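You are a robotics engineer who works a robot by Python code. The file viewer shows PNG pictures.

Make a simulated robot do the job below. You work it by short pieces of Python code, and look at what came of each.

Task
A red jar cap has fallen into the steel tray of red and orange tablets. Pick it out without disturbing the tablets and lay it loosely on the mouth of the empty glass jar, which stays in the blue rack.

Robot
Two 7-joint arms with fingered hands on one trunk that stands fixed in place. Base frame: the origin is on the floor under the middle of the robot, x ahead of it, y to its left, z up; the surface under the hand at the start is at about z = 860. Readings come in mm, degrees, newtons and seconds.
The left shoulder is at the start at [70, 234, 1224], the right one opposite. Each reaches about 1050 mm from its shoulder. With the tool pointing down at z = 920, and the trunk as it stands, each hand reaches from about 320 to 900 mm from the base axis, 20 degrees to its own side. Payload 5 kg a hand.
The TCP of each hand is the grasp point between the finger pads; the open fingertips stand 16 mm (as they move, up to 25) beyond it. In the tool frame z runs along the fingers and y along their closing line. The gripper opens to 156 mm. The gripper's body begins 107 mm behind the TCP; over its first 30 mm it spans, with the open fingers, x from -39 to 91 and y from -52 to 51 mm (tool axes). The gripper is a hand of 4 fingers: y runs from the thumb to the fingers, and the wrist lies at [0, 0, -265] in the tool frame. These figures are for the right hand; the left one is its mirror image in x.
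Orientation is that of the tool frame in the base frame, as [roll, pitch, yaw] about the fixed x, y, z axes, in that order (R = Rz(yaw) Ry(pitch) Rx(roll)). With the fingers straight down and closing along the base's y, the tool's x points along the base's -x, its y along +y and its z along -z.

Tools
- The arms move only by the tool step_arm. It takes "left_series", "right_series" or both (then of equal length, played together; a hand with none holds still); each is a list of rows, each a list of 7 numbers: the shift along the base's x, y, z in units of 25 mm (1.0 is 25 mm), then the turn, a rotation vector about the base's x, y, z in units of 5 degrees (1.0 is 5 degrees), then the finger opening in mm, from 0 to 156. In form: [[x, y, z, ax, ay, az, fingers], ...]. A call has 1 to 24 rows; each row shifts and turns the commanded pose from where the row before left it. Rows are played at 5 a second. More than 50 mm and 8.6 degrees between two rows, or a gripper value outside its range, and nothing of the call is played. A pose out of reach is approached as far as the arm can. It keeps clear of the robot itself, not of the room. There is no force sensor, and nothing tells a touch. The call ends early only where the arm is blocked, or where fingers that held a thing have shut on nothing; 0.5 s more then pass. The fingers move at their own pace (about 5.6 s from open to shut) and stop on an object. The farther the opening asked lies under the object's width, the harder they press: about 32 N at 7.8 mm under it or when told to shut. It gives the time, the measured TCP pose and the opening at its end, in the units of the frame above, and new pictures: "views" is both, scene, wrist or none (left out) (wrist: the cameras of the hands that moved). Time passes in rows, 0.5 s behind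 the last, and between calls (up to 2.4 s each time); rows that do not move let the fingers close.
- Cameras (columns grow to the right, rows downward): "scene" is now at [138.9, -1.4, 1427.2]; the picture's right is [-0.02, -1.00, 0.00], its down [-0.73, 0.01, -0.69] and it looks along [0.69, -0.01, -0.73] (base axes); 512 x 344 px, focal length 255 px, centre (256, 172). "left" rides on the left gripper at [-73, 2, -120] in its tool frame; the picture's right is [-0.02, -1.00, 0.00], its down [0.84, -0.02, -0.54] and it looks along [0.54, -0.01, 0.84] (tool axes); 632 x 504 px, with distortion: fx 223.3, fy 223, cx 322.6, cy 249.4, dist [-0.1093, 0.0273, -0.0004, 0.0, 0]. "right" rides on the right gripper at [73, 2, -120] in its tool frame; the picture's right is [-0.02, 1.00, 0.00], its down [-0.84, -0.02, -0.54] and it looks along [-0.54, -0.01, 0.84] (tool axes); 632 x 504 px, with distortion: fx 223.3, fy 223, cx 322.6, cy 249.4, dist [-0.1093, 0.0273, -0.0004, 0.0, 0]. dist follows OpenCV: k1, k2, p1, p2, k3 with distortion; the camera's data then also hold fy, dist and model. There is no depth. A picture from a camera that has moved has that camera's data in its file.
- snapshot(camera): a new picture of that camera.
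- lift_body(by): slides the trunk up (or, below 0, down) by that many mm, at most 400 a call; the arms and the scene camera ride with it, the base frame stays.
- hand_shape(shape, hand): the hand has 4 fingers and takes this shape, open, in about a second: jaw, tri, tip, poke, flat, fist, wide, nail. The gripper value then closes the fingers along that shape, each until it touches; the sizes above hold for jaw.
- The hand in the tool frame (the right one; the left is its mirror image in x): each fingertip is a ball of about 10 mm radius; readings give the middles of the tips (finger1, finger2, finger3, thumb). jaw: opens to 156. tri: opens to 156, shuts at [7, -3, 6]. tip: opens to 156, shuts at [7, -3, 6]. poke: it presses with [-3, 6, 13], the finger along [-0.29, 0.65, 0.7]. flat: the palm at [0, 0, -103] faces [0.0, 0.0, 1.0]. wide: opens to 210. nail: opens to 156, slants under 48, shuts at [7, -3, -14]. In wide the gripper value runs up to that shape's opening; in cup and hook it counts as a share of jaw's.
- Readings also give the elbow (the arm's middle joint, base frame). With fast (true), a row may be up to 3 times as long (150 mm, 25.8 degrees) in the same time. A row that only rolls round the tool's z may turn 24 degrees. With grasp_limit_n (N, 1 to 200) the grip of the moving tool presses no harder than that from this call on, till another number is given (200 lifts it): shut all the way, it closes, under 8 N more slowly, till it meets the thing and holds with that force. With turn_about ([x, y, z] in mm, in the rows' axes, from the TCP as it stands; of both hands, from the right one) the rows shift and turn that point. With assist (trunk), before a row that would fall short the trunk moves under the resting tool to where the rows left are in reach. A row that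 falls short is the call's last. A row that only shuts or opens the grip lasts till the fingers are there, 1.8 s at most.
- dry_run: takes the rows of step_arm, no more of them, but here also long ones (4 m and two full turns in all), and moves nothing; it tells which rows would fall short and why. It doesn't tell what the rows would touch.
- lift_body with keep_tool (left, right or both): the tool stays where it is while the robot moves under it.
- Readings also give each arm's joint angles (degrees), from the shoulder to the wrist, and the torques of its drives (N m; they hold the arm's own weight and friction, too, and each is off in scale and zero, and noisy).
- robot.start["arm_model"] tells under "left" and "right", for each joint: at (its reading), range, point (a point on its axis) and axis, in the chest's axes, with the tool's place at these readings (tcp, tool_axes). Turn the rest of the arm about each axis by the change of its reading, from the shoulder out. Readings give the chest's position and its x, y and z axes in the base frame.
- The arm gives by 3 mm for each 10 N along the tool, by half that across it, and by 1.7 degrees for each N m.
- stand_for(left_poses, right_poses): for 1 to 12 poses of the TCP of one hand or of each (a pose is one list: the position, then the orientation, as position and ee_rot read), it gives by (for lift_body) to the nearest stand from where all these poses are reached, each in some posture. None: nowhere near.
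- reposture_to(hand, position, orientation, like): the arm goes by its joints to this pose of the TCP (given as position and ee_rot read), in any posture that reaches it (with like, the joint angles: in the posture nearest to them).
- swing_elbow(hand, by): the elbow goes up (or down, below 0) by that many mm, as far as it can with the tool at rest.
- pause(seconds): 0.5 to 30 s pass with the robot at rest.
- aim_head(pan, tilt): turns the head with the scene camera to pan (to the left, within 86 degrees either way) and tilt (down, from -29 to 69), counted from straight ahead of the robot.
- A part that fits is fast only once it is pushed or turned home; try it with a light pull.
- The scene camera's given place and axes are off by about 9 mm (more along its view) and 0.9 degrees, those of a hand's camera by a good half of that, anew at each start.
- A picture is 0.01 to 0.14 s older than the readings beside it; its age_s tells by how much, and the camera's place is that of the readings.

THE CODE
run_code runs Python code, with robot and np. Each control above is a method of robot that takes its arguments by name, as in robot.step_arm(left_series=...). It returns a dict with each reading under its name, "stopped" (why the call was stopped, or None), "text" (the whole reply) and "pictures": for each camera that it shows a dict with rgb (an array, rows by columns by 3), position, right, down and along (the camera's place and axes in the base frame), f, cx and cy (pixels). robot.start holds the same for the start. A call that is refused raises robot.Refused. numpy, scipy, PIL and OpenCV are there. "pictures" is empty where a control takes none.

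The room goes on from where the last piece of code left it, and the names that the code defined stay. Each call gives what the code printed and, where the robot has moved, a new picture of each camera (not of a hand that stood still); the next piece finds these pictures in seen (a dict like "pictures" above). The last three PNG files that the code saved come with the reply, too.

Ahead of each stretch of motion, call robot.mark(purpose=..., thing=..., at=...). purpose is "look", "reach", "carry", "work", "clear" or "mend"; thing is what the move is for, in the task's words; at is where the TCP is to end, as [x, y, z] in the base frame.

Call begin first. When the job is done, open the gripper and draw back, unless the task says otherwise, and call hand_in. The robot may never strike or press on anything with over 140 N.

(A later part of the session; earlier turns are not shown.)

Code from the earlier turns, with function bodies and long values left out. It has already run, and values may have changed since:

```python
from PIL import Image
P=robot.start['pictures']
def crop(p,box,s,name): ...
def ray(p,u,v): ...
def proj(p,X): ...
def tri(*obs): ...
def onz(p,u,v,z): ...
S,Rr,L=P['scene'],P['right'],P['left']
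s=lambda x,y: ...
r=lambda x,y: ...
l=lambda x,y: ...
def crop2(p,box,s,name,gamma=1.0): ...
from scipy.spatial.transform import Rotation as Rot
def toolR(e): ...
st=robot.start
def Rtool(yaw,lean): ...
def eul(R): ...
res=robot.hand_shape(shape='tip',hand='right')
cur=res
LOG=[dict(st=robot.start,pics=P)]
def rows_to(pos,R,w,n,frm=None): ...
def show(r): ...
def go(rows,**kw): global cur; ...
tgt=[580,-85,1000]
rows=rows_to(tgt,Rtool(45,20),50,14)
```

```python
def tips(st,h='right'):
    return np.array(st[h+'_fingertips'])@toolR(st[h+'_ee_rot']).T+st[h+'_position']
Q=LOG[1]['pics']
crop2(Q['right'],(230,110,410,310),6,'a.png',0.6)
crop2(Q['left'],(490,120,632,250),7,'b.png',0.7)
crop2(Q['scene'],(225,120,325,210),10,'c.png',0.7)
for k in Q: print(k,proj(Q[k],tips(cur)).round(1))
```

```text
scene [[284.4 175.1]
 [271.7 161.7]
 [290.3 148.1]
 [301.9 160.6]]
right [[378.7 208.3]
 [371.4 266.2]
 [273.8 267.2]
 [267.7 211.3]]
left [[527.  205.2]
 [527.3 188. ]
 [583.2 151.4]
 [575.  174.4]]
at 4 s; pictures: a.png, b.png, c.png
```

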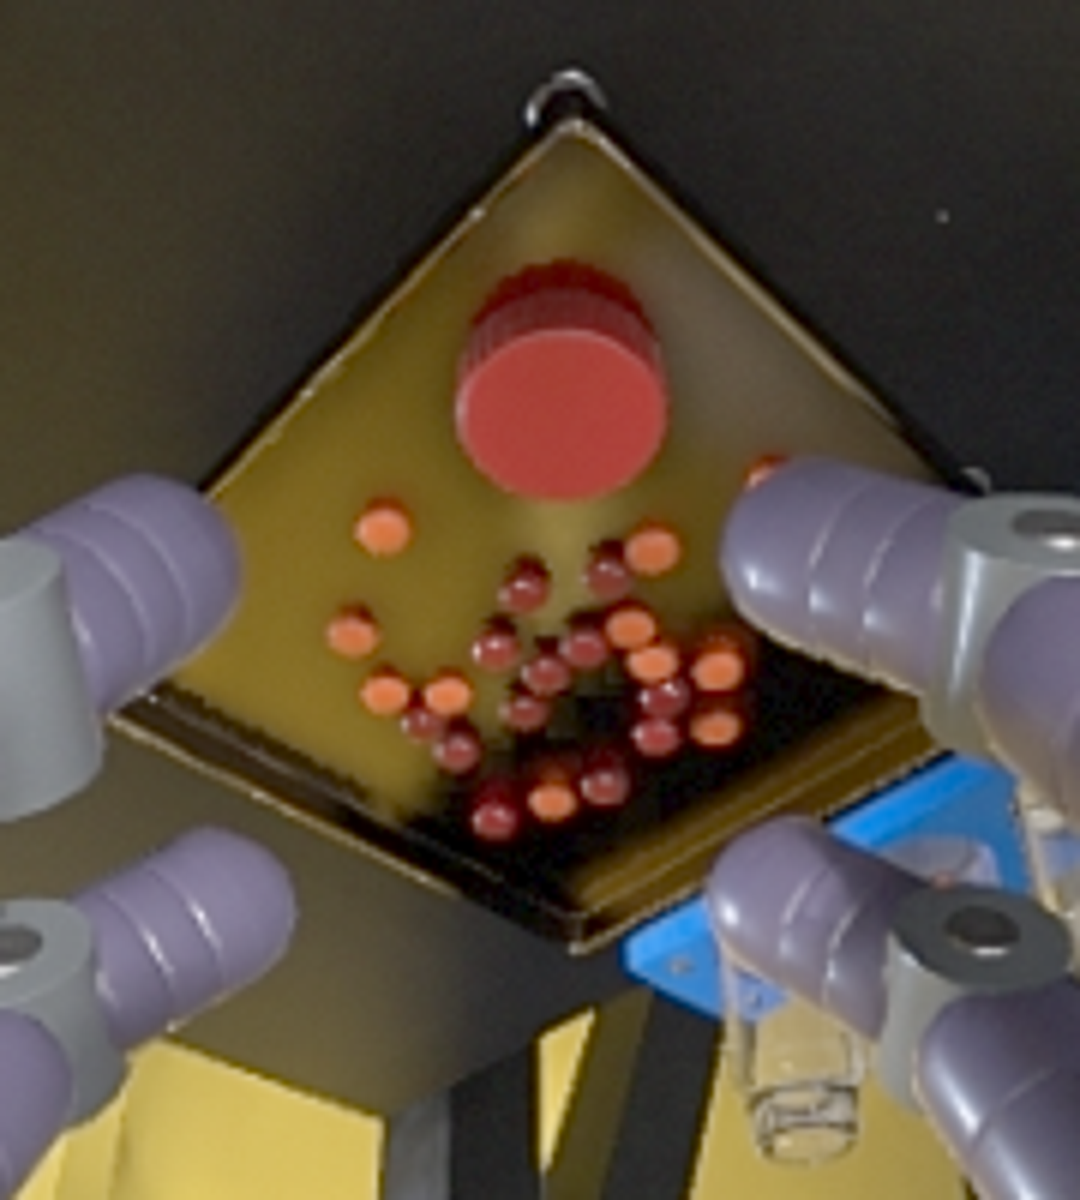

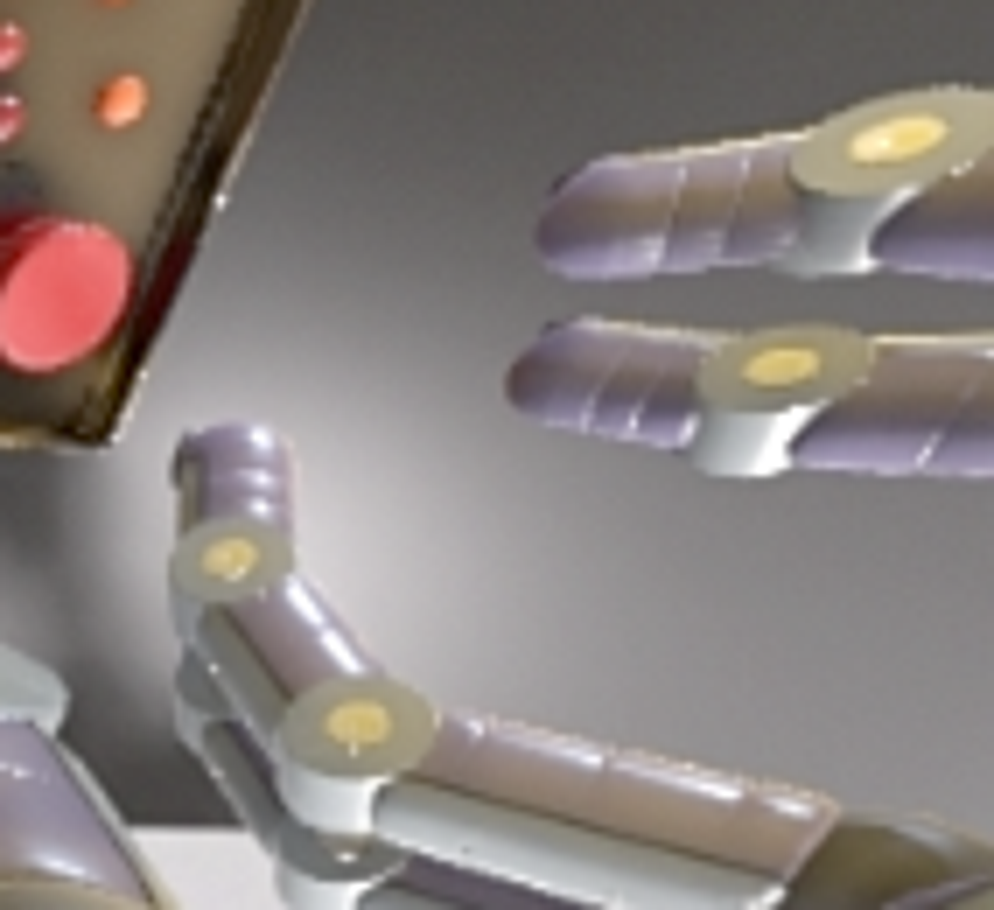

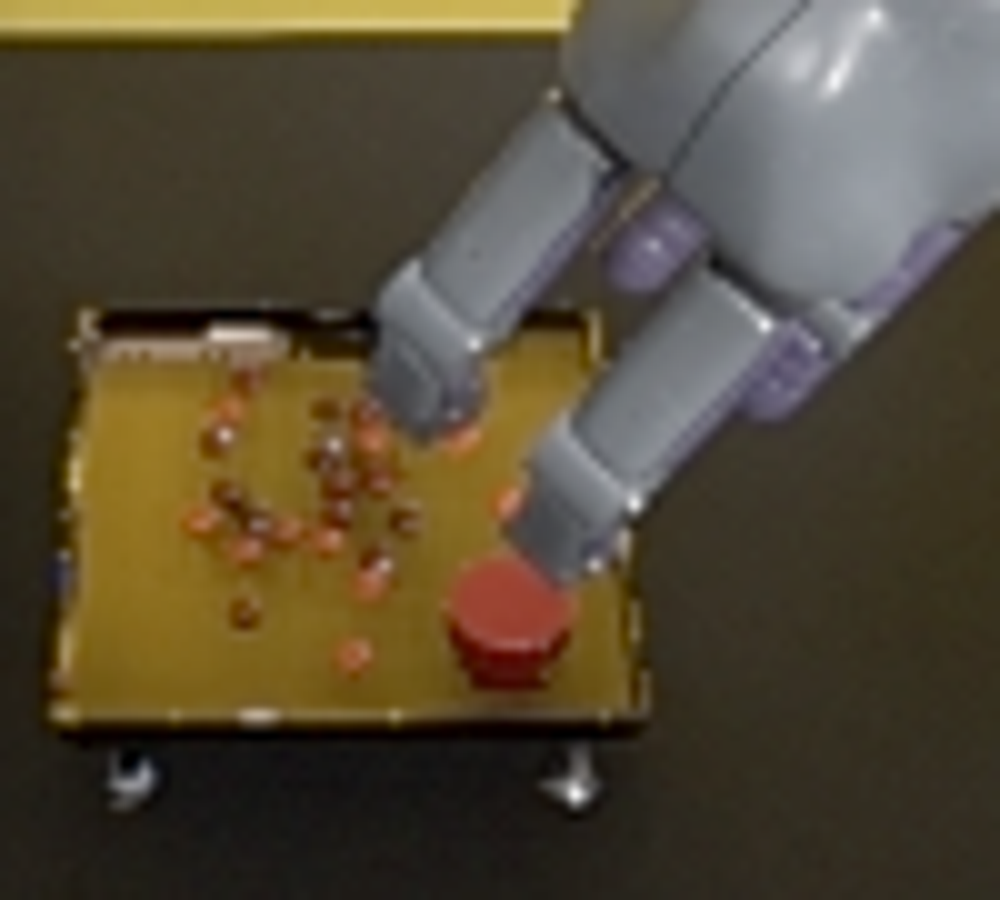

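```python
from scipy.optimize import least_squares
from scipy.ndimage import map_coordinates, gaussian_filter
OBS=[] # (log idx, cam, name, u, v, sigma)
def add(i,cam,org,sc,d,sig=0.4):
    for n,(x,y) in d.items(): OBS.append((i,cam,n,org[0]+x/sc-.5,org[1]+y/sc-.5,sig))
add(0,'left',(410,55),6,dict(A=(367,665),B=(412,579),C=(583,476),D=(585,368),E=(546,322),F=(498,356),G=(368,293),H=(287,470),I=(319,520),J=(367,496),K=(397,514),a=(294,605),b=(408,237),c=(337,348),d=(482,491),cap=(533,642),NR=(575,772),NL=(112,738),FR=(853,150),FL=(272,106)))
add(1,'right',(230,110),6,dict(B=(652,549),C=(384,529),D=(352,634),E=(385,694),F=(447,694),G=(551,801),H=(715,729),I=(717,671),J=(652,662),K=(630,628),b=(495,820),c=(603,785),d=(524,591),cap=(562,418),NR=(573,122),FR=(108,718),FL=(577,949)))
add(0,'scene',(185,130),9,dict(A=(679,500),B=(692,436),C=(818,364),D=(772,305),E=(724,283),F=(694,301),G=(567,280),H=(541,378),I=(581,405),J=(622,386),K=(654,396),a=(580,461),cap=(820,453),NR=(940,556),NL=(412,556),FR=(892,190)))
add(0,'right',(395,135),5,dict(A=(352,197),a=(419,246),D=(197,426),E=(231,449),cap=(231,234),NR=(150,118),NL=(608,127),FR=(68,548)))
SIL=[] # (log idx, cam, centre xyz, u, v)
CAMS=['scene','right','left']
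def corr(p,c):
    B=np.stack([p['right'],p['down'],p['along']],1)
    U,_,Vt=np.linalg.svd(B);B=U@Vt
    q=dict(p);q['position']=np.array(p['position'])+B@c[:3]
    B2=B@Rot.from_rotvec(c[3:],degrees=True).as_matrix()
    q['right'],q['down'],q['along']=B2.T;return q
KN=[] # known points
T1=tips(LOG[1]['st'])
for j,(x,y) in enumerate([(815,553),(788,898),(216,908),(148,568)]): KN.append((1,'right',T1[j],230+x/6-.5,110+y/6-.5,0.8))
for j,(x,y) in {2:(650,255),3:(775,385)}.items(): KN.append((1,'scene',T1[j],225+x/10-.5,120+y/10-.5,1.0))
for j,(x,y) in {1:(237,468),2:(620,218),3:(575,372)}.items(): KN.append((1,'left',T1[j],490+x/7-.5,120+y/7-.5,1.5))
T0=tips(LOG[0]['st'])
for j,(x,y) in enumerate([(175,772),(140,688),(660,683),(722,762)]): KN.append((0,'scene',T0[j],310+x/6-.5,y/6-.5,0.8))
def BA():
    global CAL,PT
    names=sorted({o[2] for o in OBS})
    X0=[]
    for n in names:
        X0.append(tri(*[(LOG[o[0]]['pics'][o[1]],o[3],o[4]) for o in OBS if o[2]==n])[0])
    def f(x):
        cal={c:x[6*i:6*i+6] for i,c in enumerate(CAMS)};X=dict(zip(names,x[18:].reshape(-1,3)))
        cc={}
        def C(i,c):
            if (i,c) not in cc: cc[i,c]=corr(LOG[i]['pics'][c],cal[c])
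            return cc[i,c]
        r=[]
        for i,c,n,u,v,sg in OBS: r+=list((proj(C(i,c),X[n])[0]-[u,v])/sg)
        for i,c,Xk,u,v,sg in KN: r+=list((proj(C(i,c),Xk)[0]-[u,v])/sg)
        r+=list(cal['scene']/[7,7,10,.7,.7,.7])+list(cal['right']/[4,4,5,.4,.4,.4])+list(cal['left']/[4,4,5,.4,.4,.4])
        return np.array(r)
    so=least_squares(f,np.r_[np.zeros(18),np.ravel(X0)],loss='soft_l1')
    x=so.x;CAL={c:x[6*i:6*i+6] for i,c in enumerate(CAMS)};PT=dict(zip(names,x[18:].reshape(-1,3)))
    sd=np.sqrt(np.diag(np.linalg.inv(so.jac.T@so.jac)))
    print('rms',np.sqrt(np.mean(so.fun**2)),'max',abs(so.fun).max())
    for i,c in enumerate(CAMS): print(c,CAL[c].round(2),sd[6*i:6*i+6].round(2))
    for i,n in enumerate(names): print(n,PT[n].round(1),sd[18+3*i:21+3*i].round(1))
    print(so.fun[2*len(OBS):-18].round(1))
BA()
def cam(i,c): return corr(LOG[i]['pics'][c],CAL[c])
```

```text
rms 1.6259162610925086 max 16.334466262597118
scene [ 4.86  1.15 19.21 -0.48  0.11  0.  ] [3.99 4.2  2.32 0.36 0.35 0.25]
right [ 6.85  4.36 -3.65 -0.16  0.2   0.26] [0.65 0.79 0.95 0.26 0.21 0.18]
left [ 1.43  1.84 -3.19 -0.    0.    0.01] [2.81 2.42 2.9  0.31 0.29 0.28]
A [576.8 -23.7 902. ] [0.9 1.1 1.5]
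B [601.1 -29.1 901.4] [0.9 1.  1.3]
C [630.9 -68.8 901.3] [1.1 0.9 1.4]
D [656.3 -57.1 901.8] [1.2 1.  1.4]
E [665.7 -41.9 901.8] [1.2 1.  1.4]
F [657.1 -32.1 901.7] [1.2 1.1 1.4]
FL [703.7  48.7 908.6] [1.6 1.6 1.6]
FR [702.3 -92.6 913.1] [1.5 1.7 2.1]
G [668.3   8.2 901.8] [1.2 1.2 1.4]
H [625.9  16.8 902.2] [1.  1.3 1.4]
I [614.2   3.9 902. ] [1.  1.2 1.3]
J [621.3  -8.  902.1] [1.  1.1 1.3]
K [617.5 -18.1 902.1] [1.  1.1 1.3]
NL [552.6  50.7 908.6] [0.9 1.3 1.6]
NR [552.  -97.4 907.5] [0.7 0.7 1.5]
a [592.    4.3 902.6] [0.9 1.1 1.5]
b [681.1   2.5 902.8] [1.3 1.3 1.5]
c [655.6  12.5 902.3] [1.2 1.3 1.4]
cap [587.3 -65.8 909.9] [0.9 0.9 1.4]
d [624.7 -40.2 902.1] [1.  1.  1.4]
[-0.  -0.2 -0.7 -0.2 -0.8 -0.4  4.1  1.3 -0.6 -0.3 -1.1 -0.4  0.6  0.6
  0.5  0.3 -0.2  0.8  0.  -0.8  0.8 -0.1  0.1  0.5 -0.5  0.4]
at 4 s; pictures: none, as the robot has not moved
```

```python
OBS=[o for o in OBS if not (o[0]==1 and o[2]=='FR')]
def nomtips(st):
    y=st['right_gripper_width']/2+10
    return np.array([[22,y,6],[-22,y,6],[-22,-y,6],[22,-y,6]])@toolR(st['right_ee_rot']).T+st['right_position']
T1=nomtips(LOG[1]['st'])
for j in range(4): KN[j]=KN[j][:2]+(T1[j],)+KN[j][3:]
BA()
from PIL import ImageDraw
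def circ(c,r,n=60):
    t=np.linspace(0,2*np.pi,n);return np.array(c)+r*np.stack([np.cos(t),np.sin(t),0*t],1)
def over(p,box,s,name,curves,gamma=.7):
    a=np.asarray(p['rgb']).astype(float)/255
    im=Image.fromarray((a**gamma*255).astype('uint8')).crop(box)
    im=im.resize((im.width*s,im.height*s),Image.BICUBIC);d=ImageDraw.Draw(im)
    for X,col in curves:
        uv=(proj(p,X)+.5-box[:2])*s
        for q in uv: d.ellipse([q[0]-1,q[1]-1,q[0]+1,q[1]+1],fill=col)
    im.save(name)
c=PT['cap']
cv=[(circ(c,16),'cyan'),(circ(c-[0,0,12],16),'lime'),(circ(c-[0,0,24],16),'white')]
over(cam(1,'right'),(285,115,365,205),12,'a.png',cv)
over(cam(0,'left'),(470,135,530,195),15,'b.png',cv)
print(tri((cam(0,'right'),490+455/10-.5,160+857/10-.5),(cam(1,'right'),230+808/6-.5,110+1143/6-.5),(cam(0,'scene'),195+283/20-.5,135+215/20-.5)))
```

```text
rms 0.4951207375648539 max 2.1083961645918237
scene [ 4.26  0.96 19.29 -0.52  0.18 -0.02] [3.83 4.03 2.26 0.34 0.34 0.23]
right [ 7.67  4.17 -3.78 -0.19  0.13  0.1 ] [0.6  0.75 0.79 0.24 0.18 0.16]
left [ 1.48  2.23 -3.03 -0.06  0.04 -0.02] [2.6  2.38 2.76 0.31 0.29 0.28]
A [576.2 -24.  902.1] [0.8 1.  1.4]
B [600.5 -29.3 901.7] [0.8 1.  1.2]
C [630.3 -68.8 901.8] [1.  0.8 1.3]
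D [655.7 -57.2 902.2] [1.1 0.9 1.3]
E [665.1 -41.9 902.2] [1.1 1.  1.3]
F [656.4 -32.2 902.1] [1.1 1.  1.3]
FL [703.   48.6 908.8] [1.4 1.5 1.4]
FR [702.6 -97.3 908. ] [1.3 1.  1.5]
G [667.7   8.1 902.1] [1.1 1.2 1.3]
H [625.3  16.6 902.4] [0.9 1.2 1.2]
I [613.5   3.7 902.3] [0.9 1.1 1.2]
J [620.6  -8.1 902.4] [0.9 1.1 1.2]
K [616.9 -18.2 902.5] [0.9 1.  1.2]
NL [552.   50.3 908.6] [0.9 1.3 1.4]
NR [551.5 -97.5 908. ] [0.7 0.6 1.4]
a [591.3   4.  902.7] [0.9 1.1 1.4]
b [680.4   2.5 903.2] [1.2 1.2 1.3]
c [654.9  12.4 902.6] [1.1 1.2 1.3]
cap [586.7 -65.9 910.3] [0.8 0.8 1.3]
d [624.1 -40.2 902.5] [1.  0.9 1.3]
[ 0.1 -0.2 -0.1 -0.4 -0.1  0.   0.1  0.4 -0.6 -0.4 -1.2 -0.5  0.5  0.3
  0.4  0.  -0.3  0.6  0.  -0.8  0.8 -0.1  0.   0.6 -0.6  0.4]
(array([682.7, 114. , 949.6]), [0.6, 0.7, 1.3])
at 4 s; pictures: a.png, b.png
```

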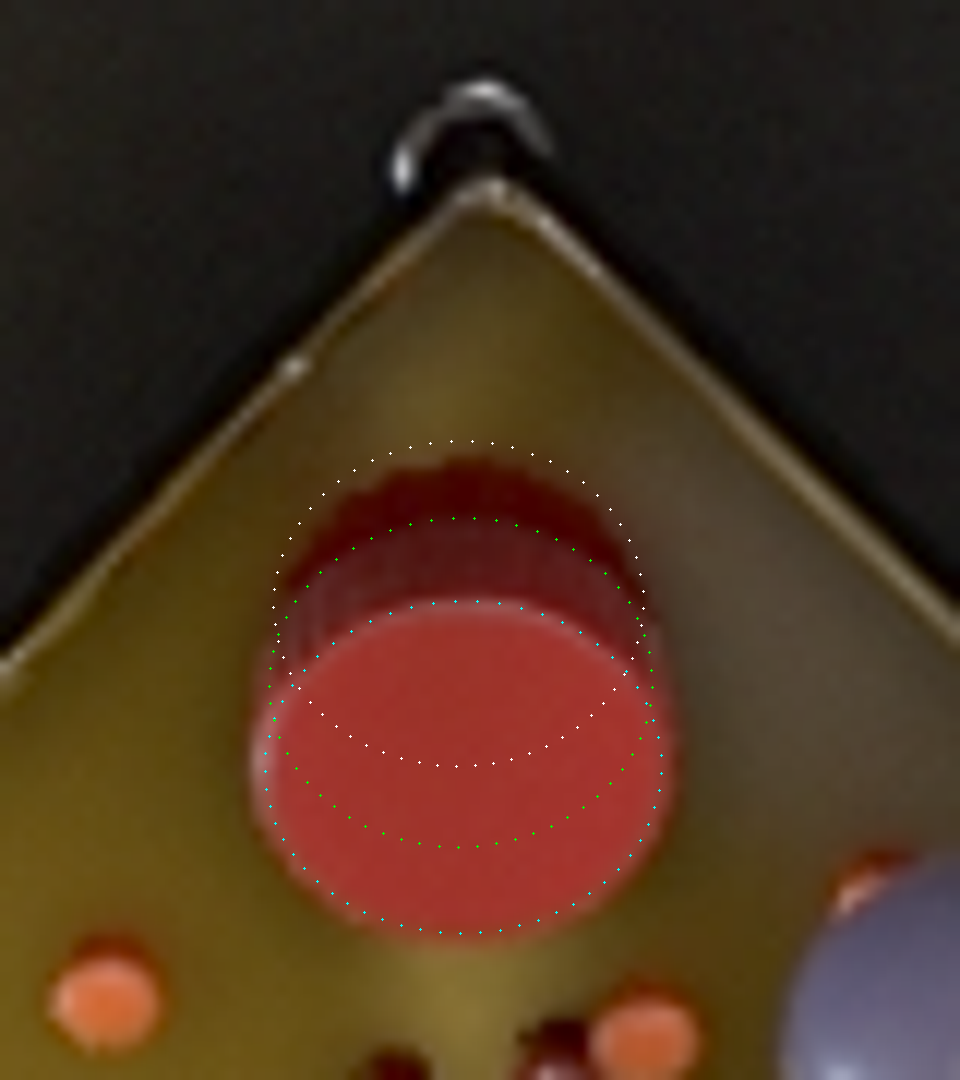

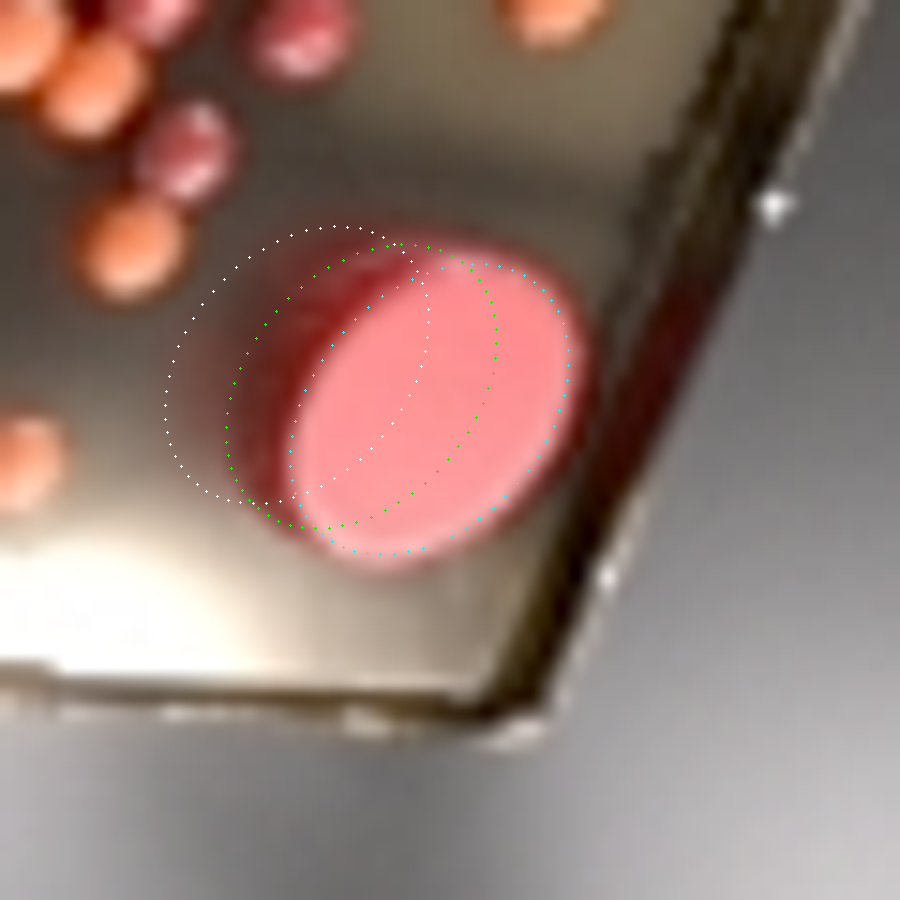

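```python
def tool_of(st,X): return (np.array(X)-st['right_position'])@toolR(st['right_ee_rot'])
def on_toolx(i,u,v,x):
    st=LOG[i]['st'];o,d=ray(cam(i,'right'),u,v);o=tool_of(st,o);d=d@toolR(st['right_ee_rot'])
    return (o+d*(x-o[0])/d[0]).round(1)
st1=LOG[1]['st']
print(on_toolx(1,405,197,33),on_toolx(1,221,205,33),on_toolx(1,393,264.5,-11),on_toolx(1,230.5,267,-11))
print(on_toolx(1,462,232,35),on_toolx(1,189,313,-9))
print('bolt',tri((cam(0,'scene'),361/4-.5,543/4-.5),(cam(0,'left'),250+143/4-.5,200+477/4-.5)))
print('cut near corner',tri((cam(0,'scene'),70+322/3-.5,20+300/3-.5),(cam(0,'left'),250+728/4-.5,200+130/4-.5)))
for u,v in [(431.5,232),(421,200),(417,160),(419,120),(424,85),(431,57),(440,28),(451,0)]:
    print(onz(cam(0,'left'),u,v,1125))
crop2(Q['right'],(335,170,445,290),9,'a.png',0.7)
crop2(Q['left'],(505,130,615,215),9,'b.png',0.7)
crop2(Q['right'],(260,240,420,420),6,'c.png',0.5)
```

```text
[ 33.   51.  -16.4] [ 33.  -43.1 -21. ] [-11.   51.2 -16. ] [-11.  -51.3 -15.1]
[ 35.   58.7 -57.7] [ -9.  -58.8 -54.8]
bolt (array([ 482.1,  261. , 1147.8]), [1.8, 1.8])
cut near corner (array([ 560.3,  138.4, 1121.2]), [0.2, 0.2])
[ 562.4  140.4 1125. ]
[ 589.5  156.6 1125. ]
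[ 618.3  166.6 1125. ]
[ 643.2  170.8 1125. ]
[ 662.6  171.9 1125. ]
[ 676.5  170.9 1125. ]
[ 689.4  169.2 1125. ]
[ 700.   166.8 1125. ]
at 4 s; pictures: a.png, b.png, c.png
```

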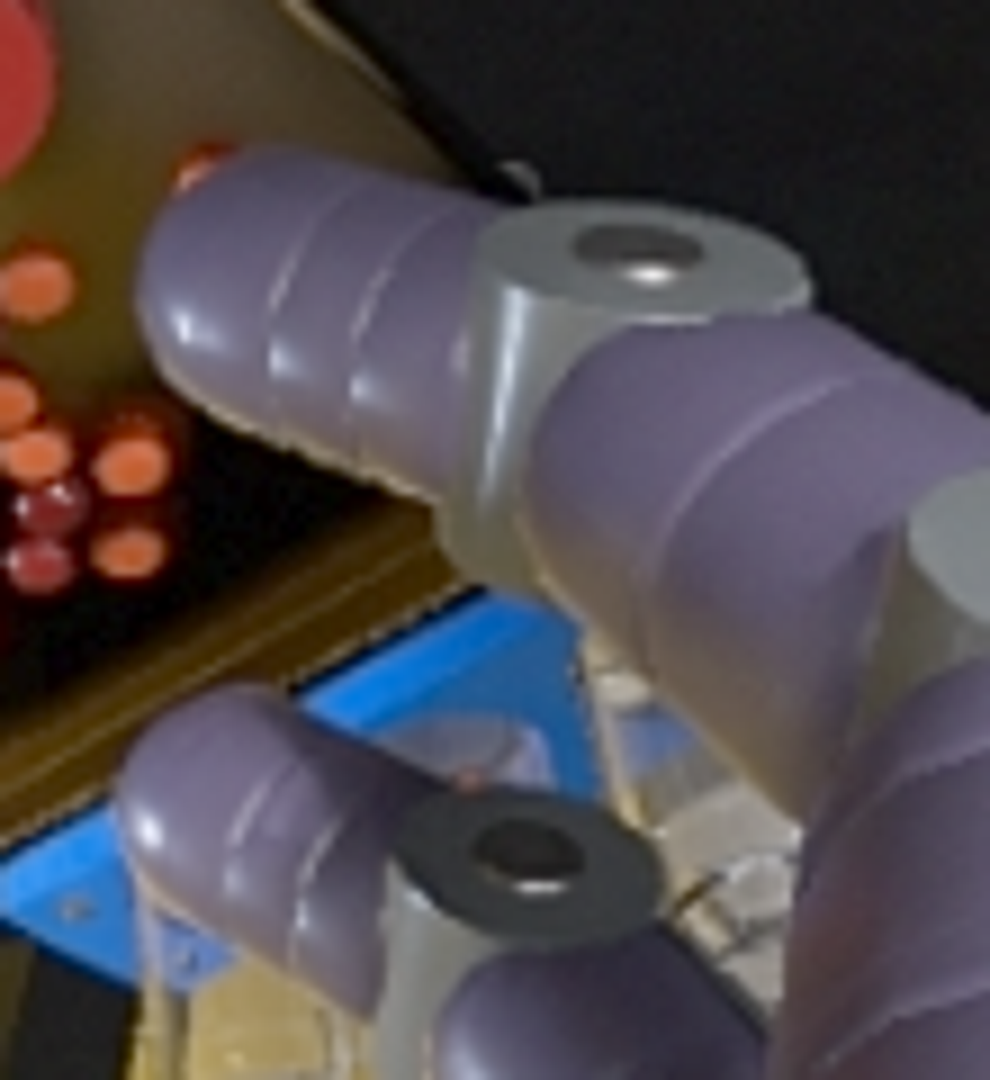

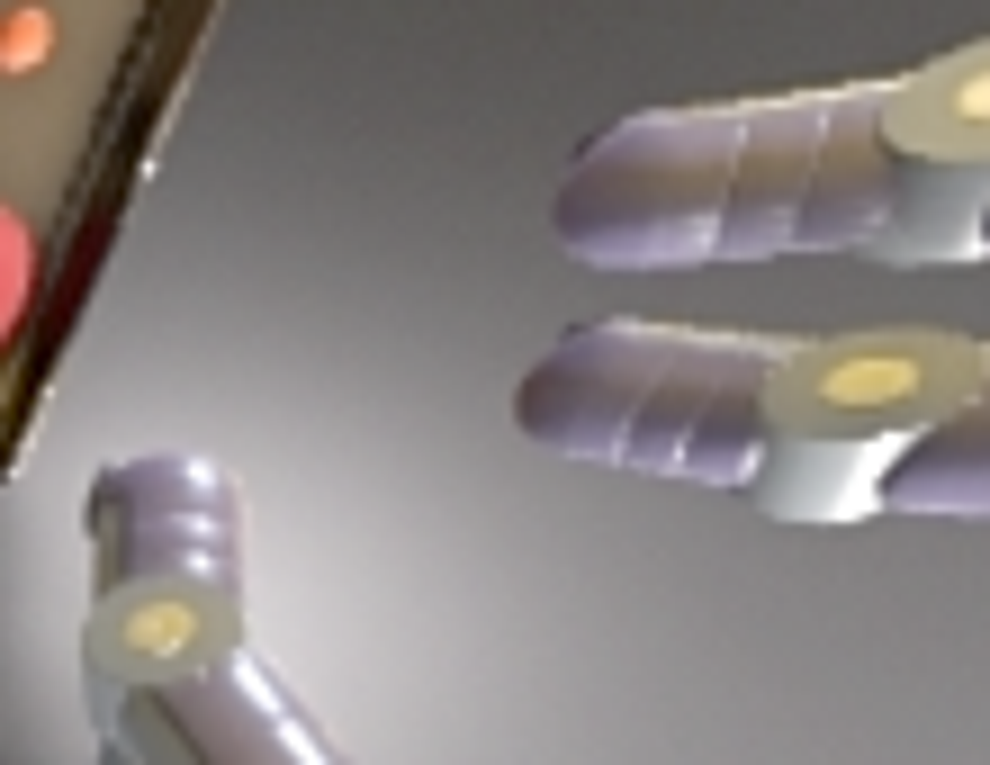

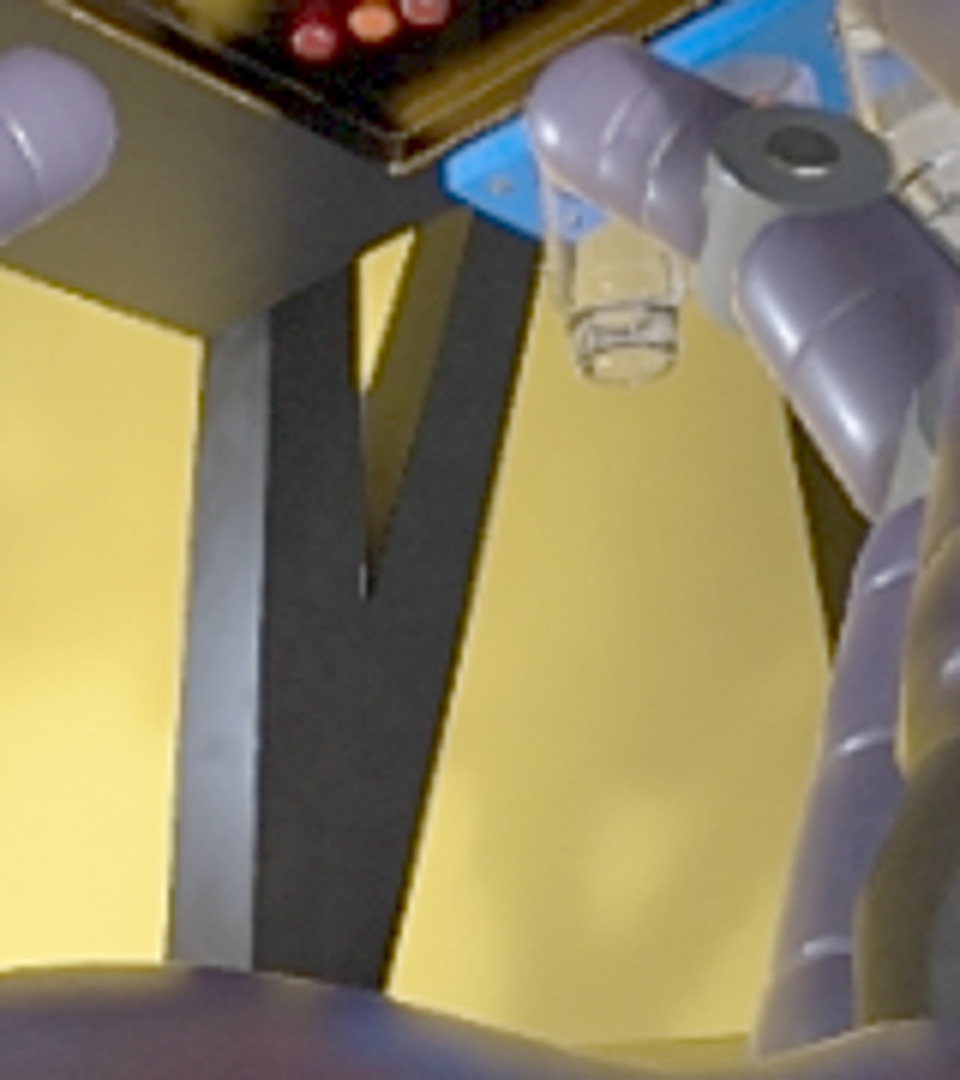

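```python
RG=Rtool(49,20);PIN=np.array([22,0,6.])
tgt=np.array([586.8,-65.8,927])-RG@PIN
robot.mark(purpose='reach',thing='red jar cap',at=(tgt-[0,0,16]).round().tolist())
go(rows_to(tgt,RG,39,7))
CMD=(tgt.copy(),RG.copy())
print(tgt, nomtips(cur).round(1))
Q=LOG[2]['pics']
crop2(Q['right'],(230,140,410,320),6,'a.png',0.6)
crop2(Q['left'],(450,90,570,210),8,'b.png',0.7)
crop2(Q['scene'],(225,130,325,220),10,'c.png',0.7)
```

```text
stopped None
clock 6.0
right_position [599.3, -51.0, 940.0]
right_ee_rot [-179.8, 20.1, -130.7]
right_gripper_width 39.1
right_fingertips [[21.9, 29.6, 6.5], [-22.4, 29.8, 6.0], [-21.8, -28.3, 5.4], [22.1, -29.2, 6.2]]
right_joint angles [69.3, 48.3, -70.0, 104.2, -103.6, 77.2, 93.4]
right_joint torques [35.03, 0.72, 10.58, 3.76, 0.68, -0.21, 0.08]
right_elbow [313.6, -477.1, 1143.5]
left_position [570.9, 232.2, 1158.6]
chest position [1.2, -0.5, 1223.1]
[599.0165518  -51.74646476 940.16259888] [[564.8 -45.8 926.7]
 [591.8 -14.5 941.8]
 [636.5 -53.1 942. ]
 [609.6 -84.4 926.9]]
at 6 s; pictures: scene, right, a.png, b.png, c.png
```

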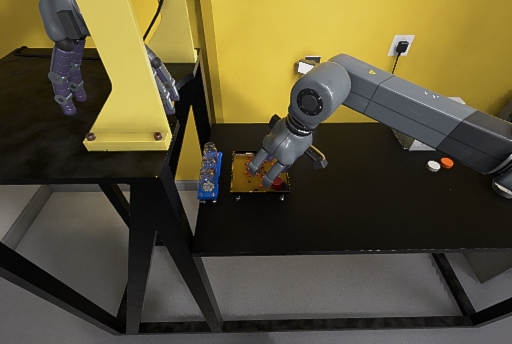

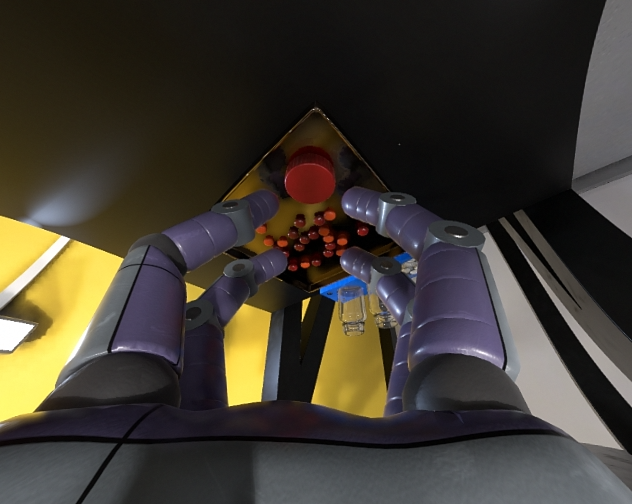

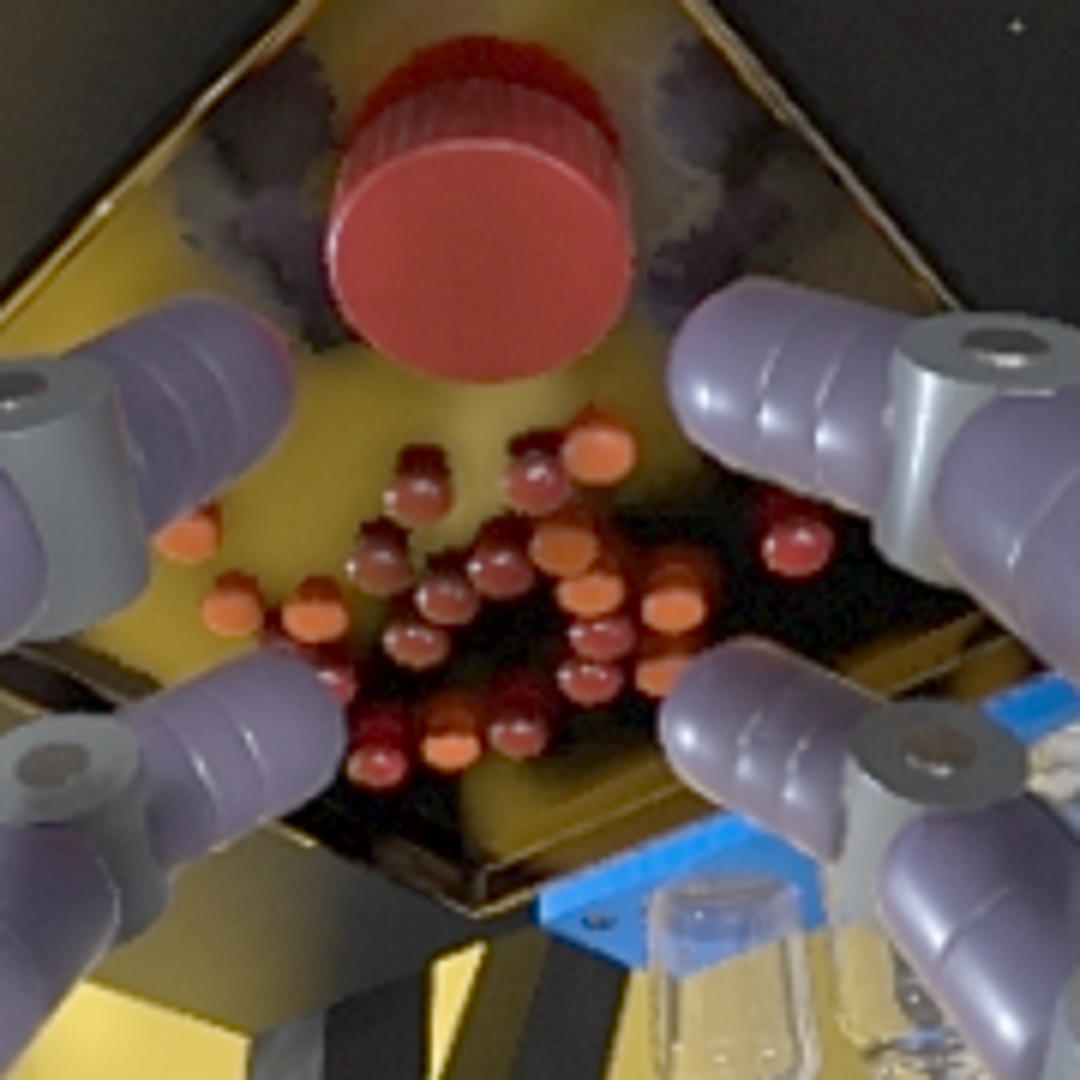

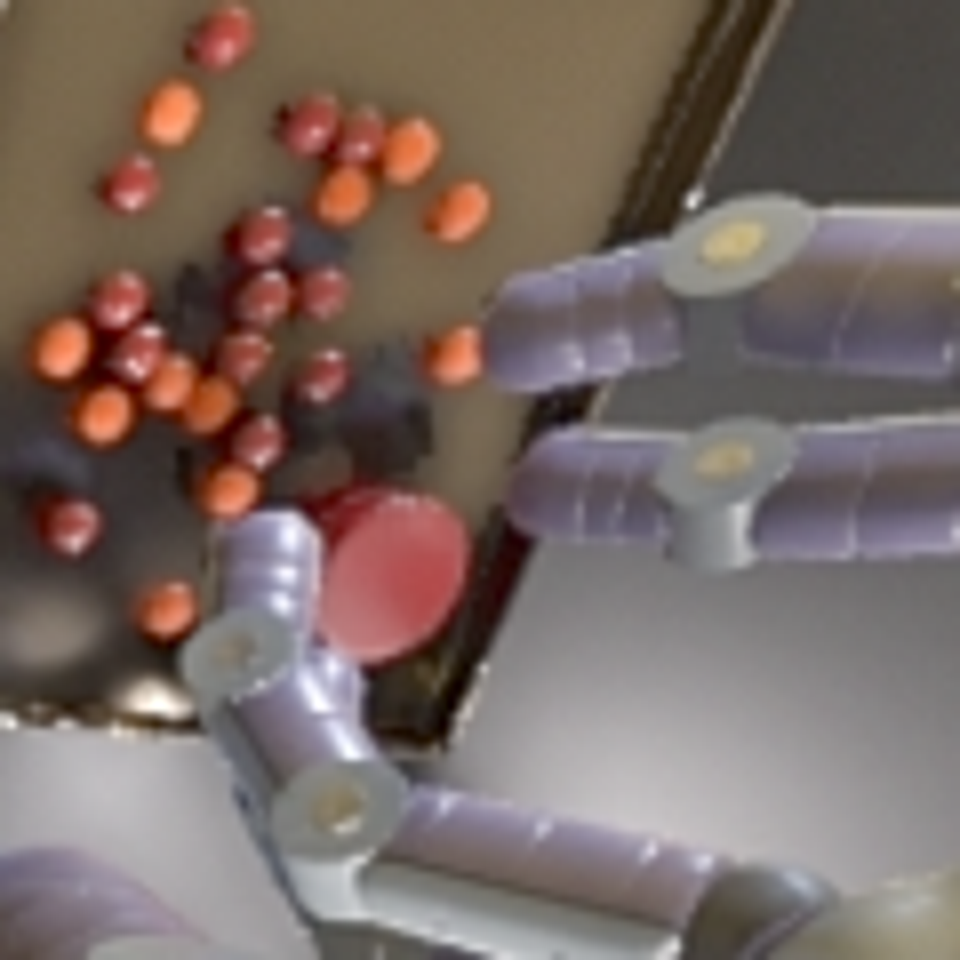

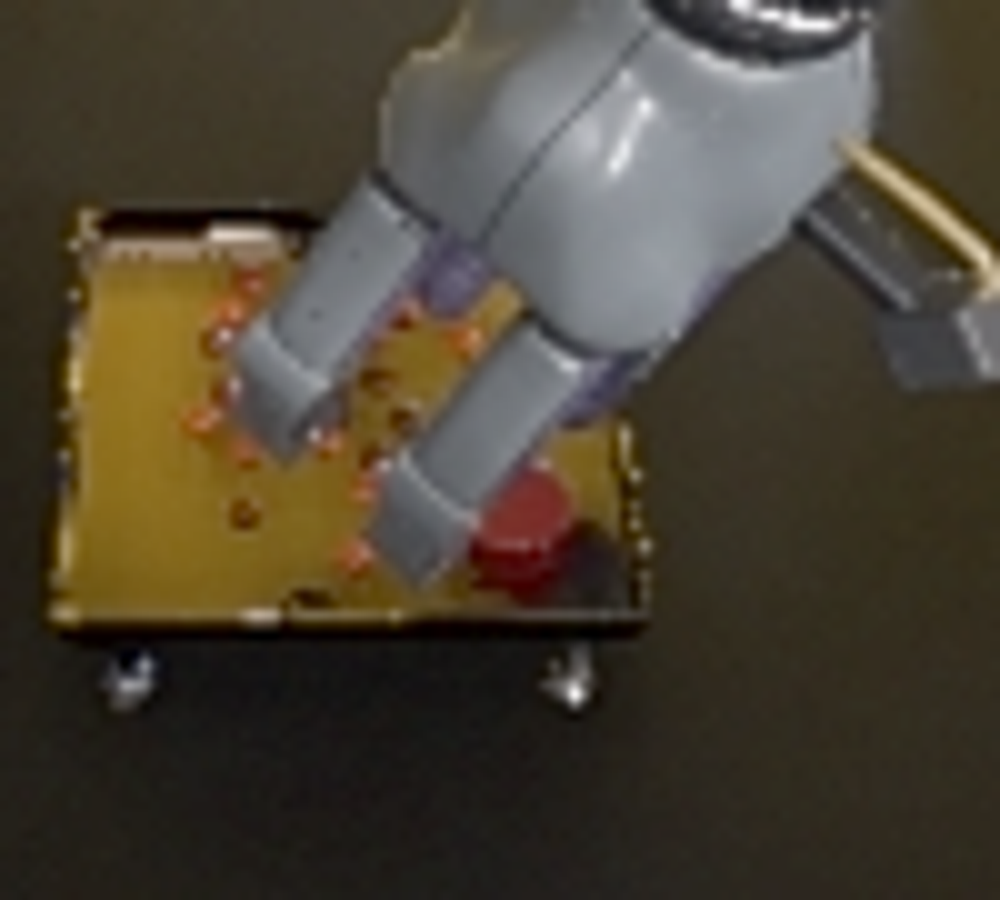

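```python
add(2,'right',(230,140),6,dict(B=(598,452),E=(231,609),F=(315,616),G=(451,747),I=(674,607),J=(590,594),K=(564,549),a=(797,547),b=(378,764),c=(518,735),d=(418,497),FL=(478,914)))
T2=nomtips(cur)
for j,(x,y) in enumerate([(765,376),(745,721),(261,733),(199,392)]): KN.append((2,'right',T2[j],230+x/6-.5,140+y/6-.5,0.8))
for j,(x,y) in {1:(268,555),2:(543,332),3:(566,484)}.items(): KN.append((2,'left',T2[j],450+x/8-.5,90+y/8-.5,1.0))
KN.append((2,'scene',T2[2],225+450/10-.5,130+277/10-.5,1.0))
BA()
def fitcirc(p,pts,z,c0,r0):
    X=np.array([onz(p,u,v,z) for u,v in pts])[:,:2]
    so=least_squares(lambda x:np.linalg.norm(X-x[:2],axis=1)-x[2],[c0[0],c0[1],r0]);return so.x.round(2),so.fun.round(1)
pts=[(230+x/6-.5,140+y/6-.5) for x,y in [(330,255),(480,143),(632,255),(482,382),(370,340),(592,340),(380,177),(580,176)]]
print(fitcirc(cam(2,'right'),pts,PT['cap'][2],PT['cap'],17))
c=PT['cap']
def sph(p,c,r=10):
    d=c-p['position'];d/=np.linalg.norm(d);a=np.cross(d,[0,0,1]);a/=np.linalg.norm(a);b=np.cross(d,a)
    t=np.linspace(0,6.28,50)[:,None];return c+r*(a*np.cos(t)+b*np.sin(t))
def seg(a,b,n=60): return np.linspace(a,b,n)
cv=[(circ(c,16.8),'cyan'),(circ(c-[0,0,11],17),'lime'),(circ(c-[0,0,22],17),'white'),(seg(PT['NR'],PT['FR']),'red'),(seg(PT['NR'],PT['NL']),'red')]
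over(cam(2,'right'),(235,100,385,230),8,'a.png',cv+[(sph(cam(2,'right'),t),'yellow') for t in T2])
over(cam(2,'left'),(465,115,545,195),12,'b.png',cv+[(sph(cam(2,'left'),t),'yellow') for t in T2])
over(cam(2,'right'),(315,270,415,345),12,'c.png',[(circ([682.7,114,949.6],13),'red')])
```

```text
rms 0.5690203169310921 max 2.198904696063124
scene [ 4.57  0.63 20.37 -0.56  0.21 -0.07] [3.78 3.97 1.88 0.33 0.32 0.23]
right [ 7.12  3.43 -3.5  -0.27  0.22  0.1 ] [0.41 0.52 0.69 0.16 0.12 0.14]
left [ 1.85  2.61 -1.28 -0.1   0.26 -0.09] [2.44 2.42 2.51 0.31 0.3  0.27]
A [575.8 -24.7 902.8] [0.6 0.8 1. ]
B [600.1 -30.  902.3] [0.6 0.7 0.9]
C [629.7 -69.4 902.2] [0.7 0.6 1. ]
D [655.  -57.7 902.6] [0.8 0.7 0.9]
E [664.4 -42.5 902.4] [0.8 0.6 0.8]
F [655.8 -32.8 902.5] [0.8 0.7 0.8]
FL [701.5  48.6 909.3] [1.2 1.3 1. ]
FR [702.  -97.6 908.5] [0.9 0.8 1.1]
G [666.8   7.5 902.6] [0.8 0.8 0.8]
H [624.7  15.8 902.9] [0.7 0.9 0.9]
I [612.9   2.9 902.7] [0.6 0.8 0.8]
J [620.   -8.8 903.1] [0.6 0.8 0.8]
K [616.3 -18.9 903. ] [0.6 0.7 0.8]
NL [551.5  49.4 909.3] [0.7 0.9 1.1]
NR [551.3 -98.1 908.7] [0.5 0.5 1.1]
a [590.5   3.3 903.4] [0.6 0.8 0.8]
b [679.5   1.8 903.5] [0.9 0.8 0.8]
c [654.2  11.8 903.4] [0.8 0.9 0.8]
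cap [586.3 -66.6 910.8] [0.7 0.6 1. ]
d [623.6 -40.9 903.2] [0.7 0.6 0.8]
[ 0.9  0.8  0.5  0.5  0.3  0.9  0.5  1.3 -0.8 -0.4 -1.4 -0.5  0.3  0.1
  0.2 -0.2 -0.6  0.4 -0.1 -0.9  0.7 -0.2  0.1  0.6 -0.5  0.5 -0.1 -0.6
 -0.6 -0.7 -1.  -1.2 -0.4 -1.1 -0.7  1.5  0.4 -0.2  0.5  0.1  0.5  0.7]
(array([586.4 , -66.3 ,  16.17]), array([ 0.4, -0.1,  0.5, -0.1,  0.1, -0.4, -0.4,  0. ]))
at 6 s; pictures: a.png, b.png, c.png
```

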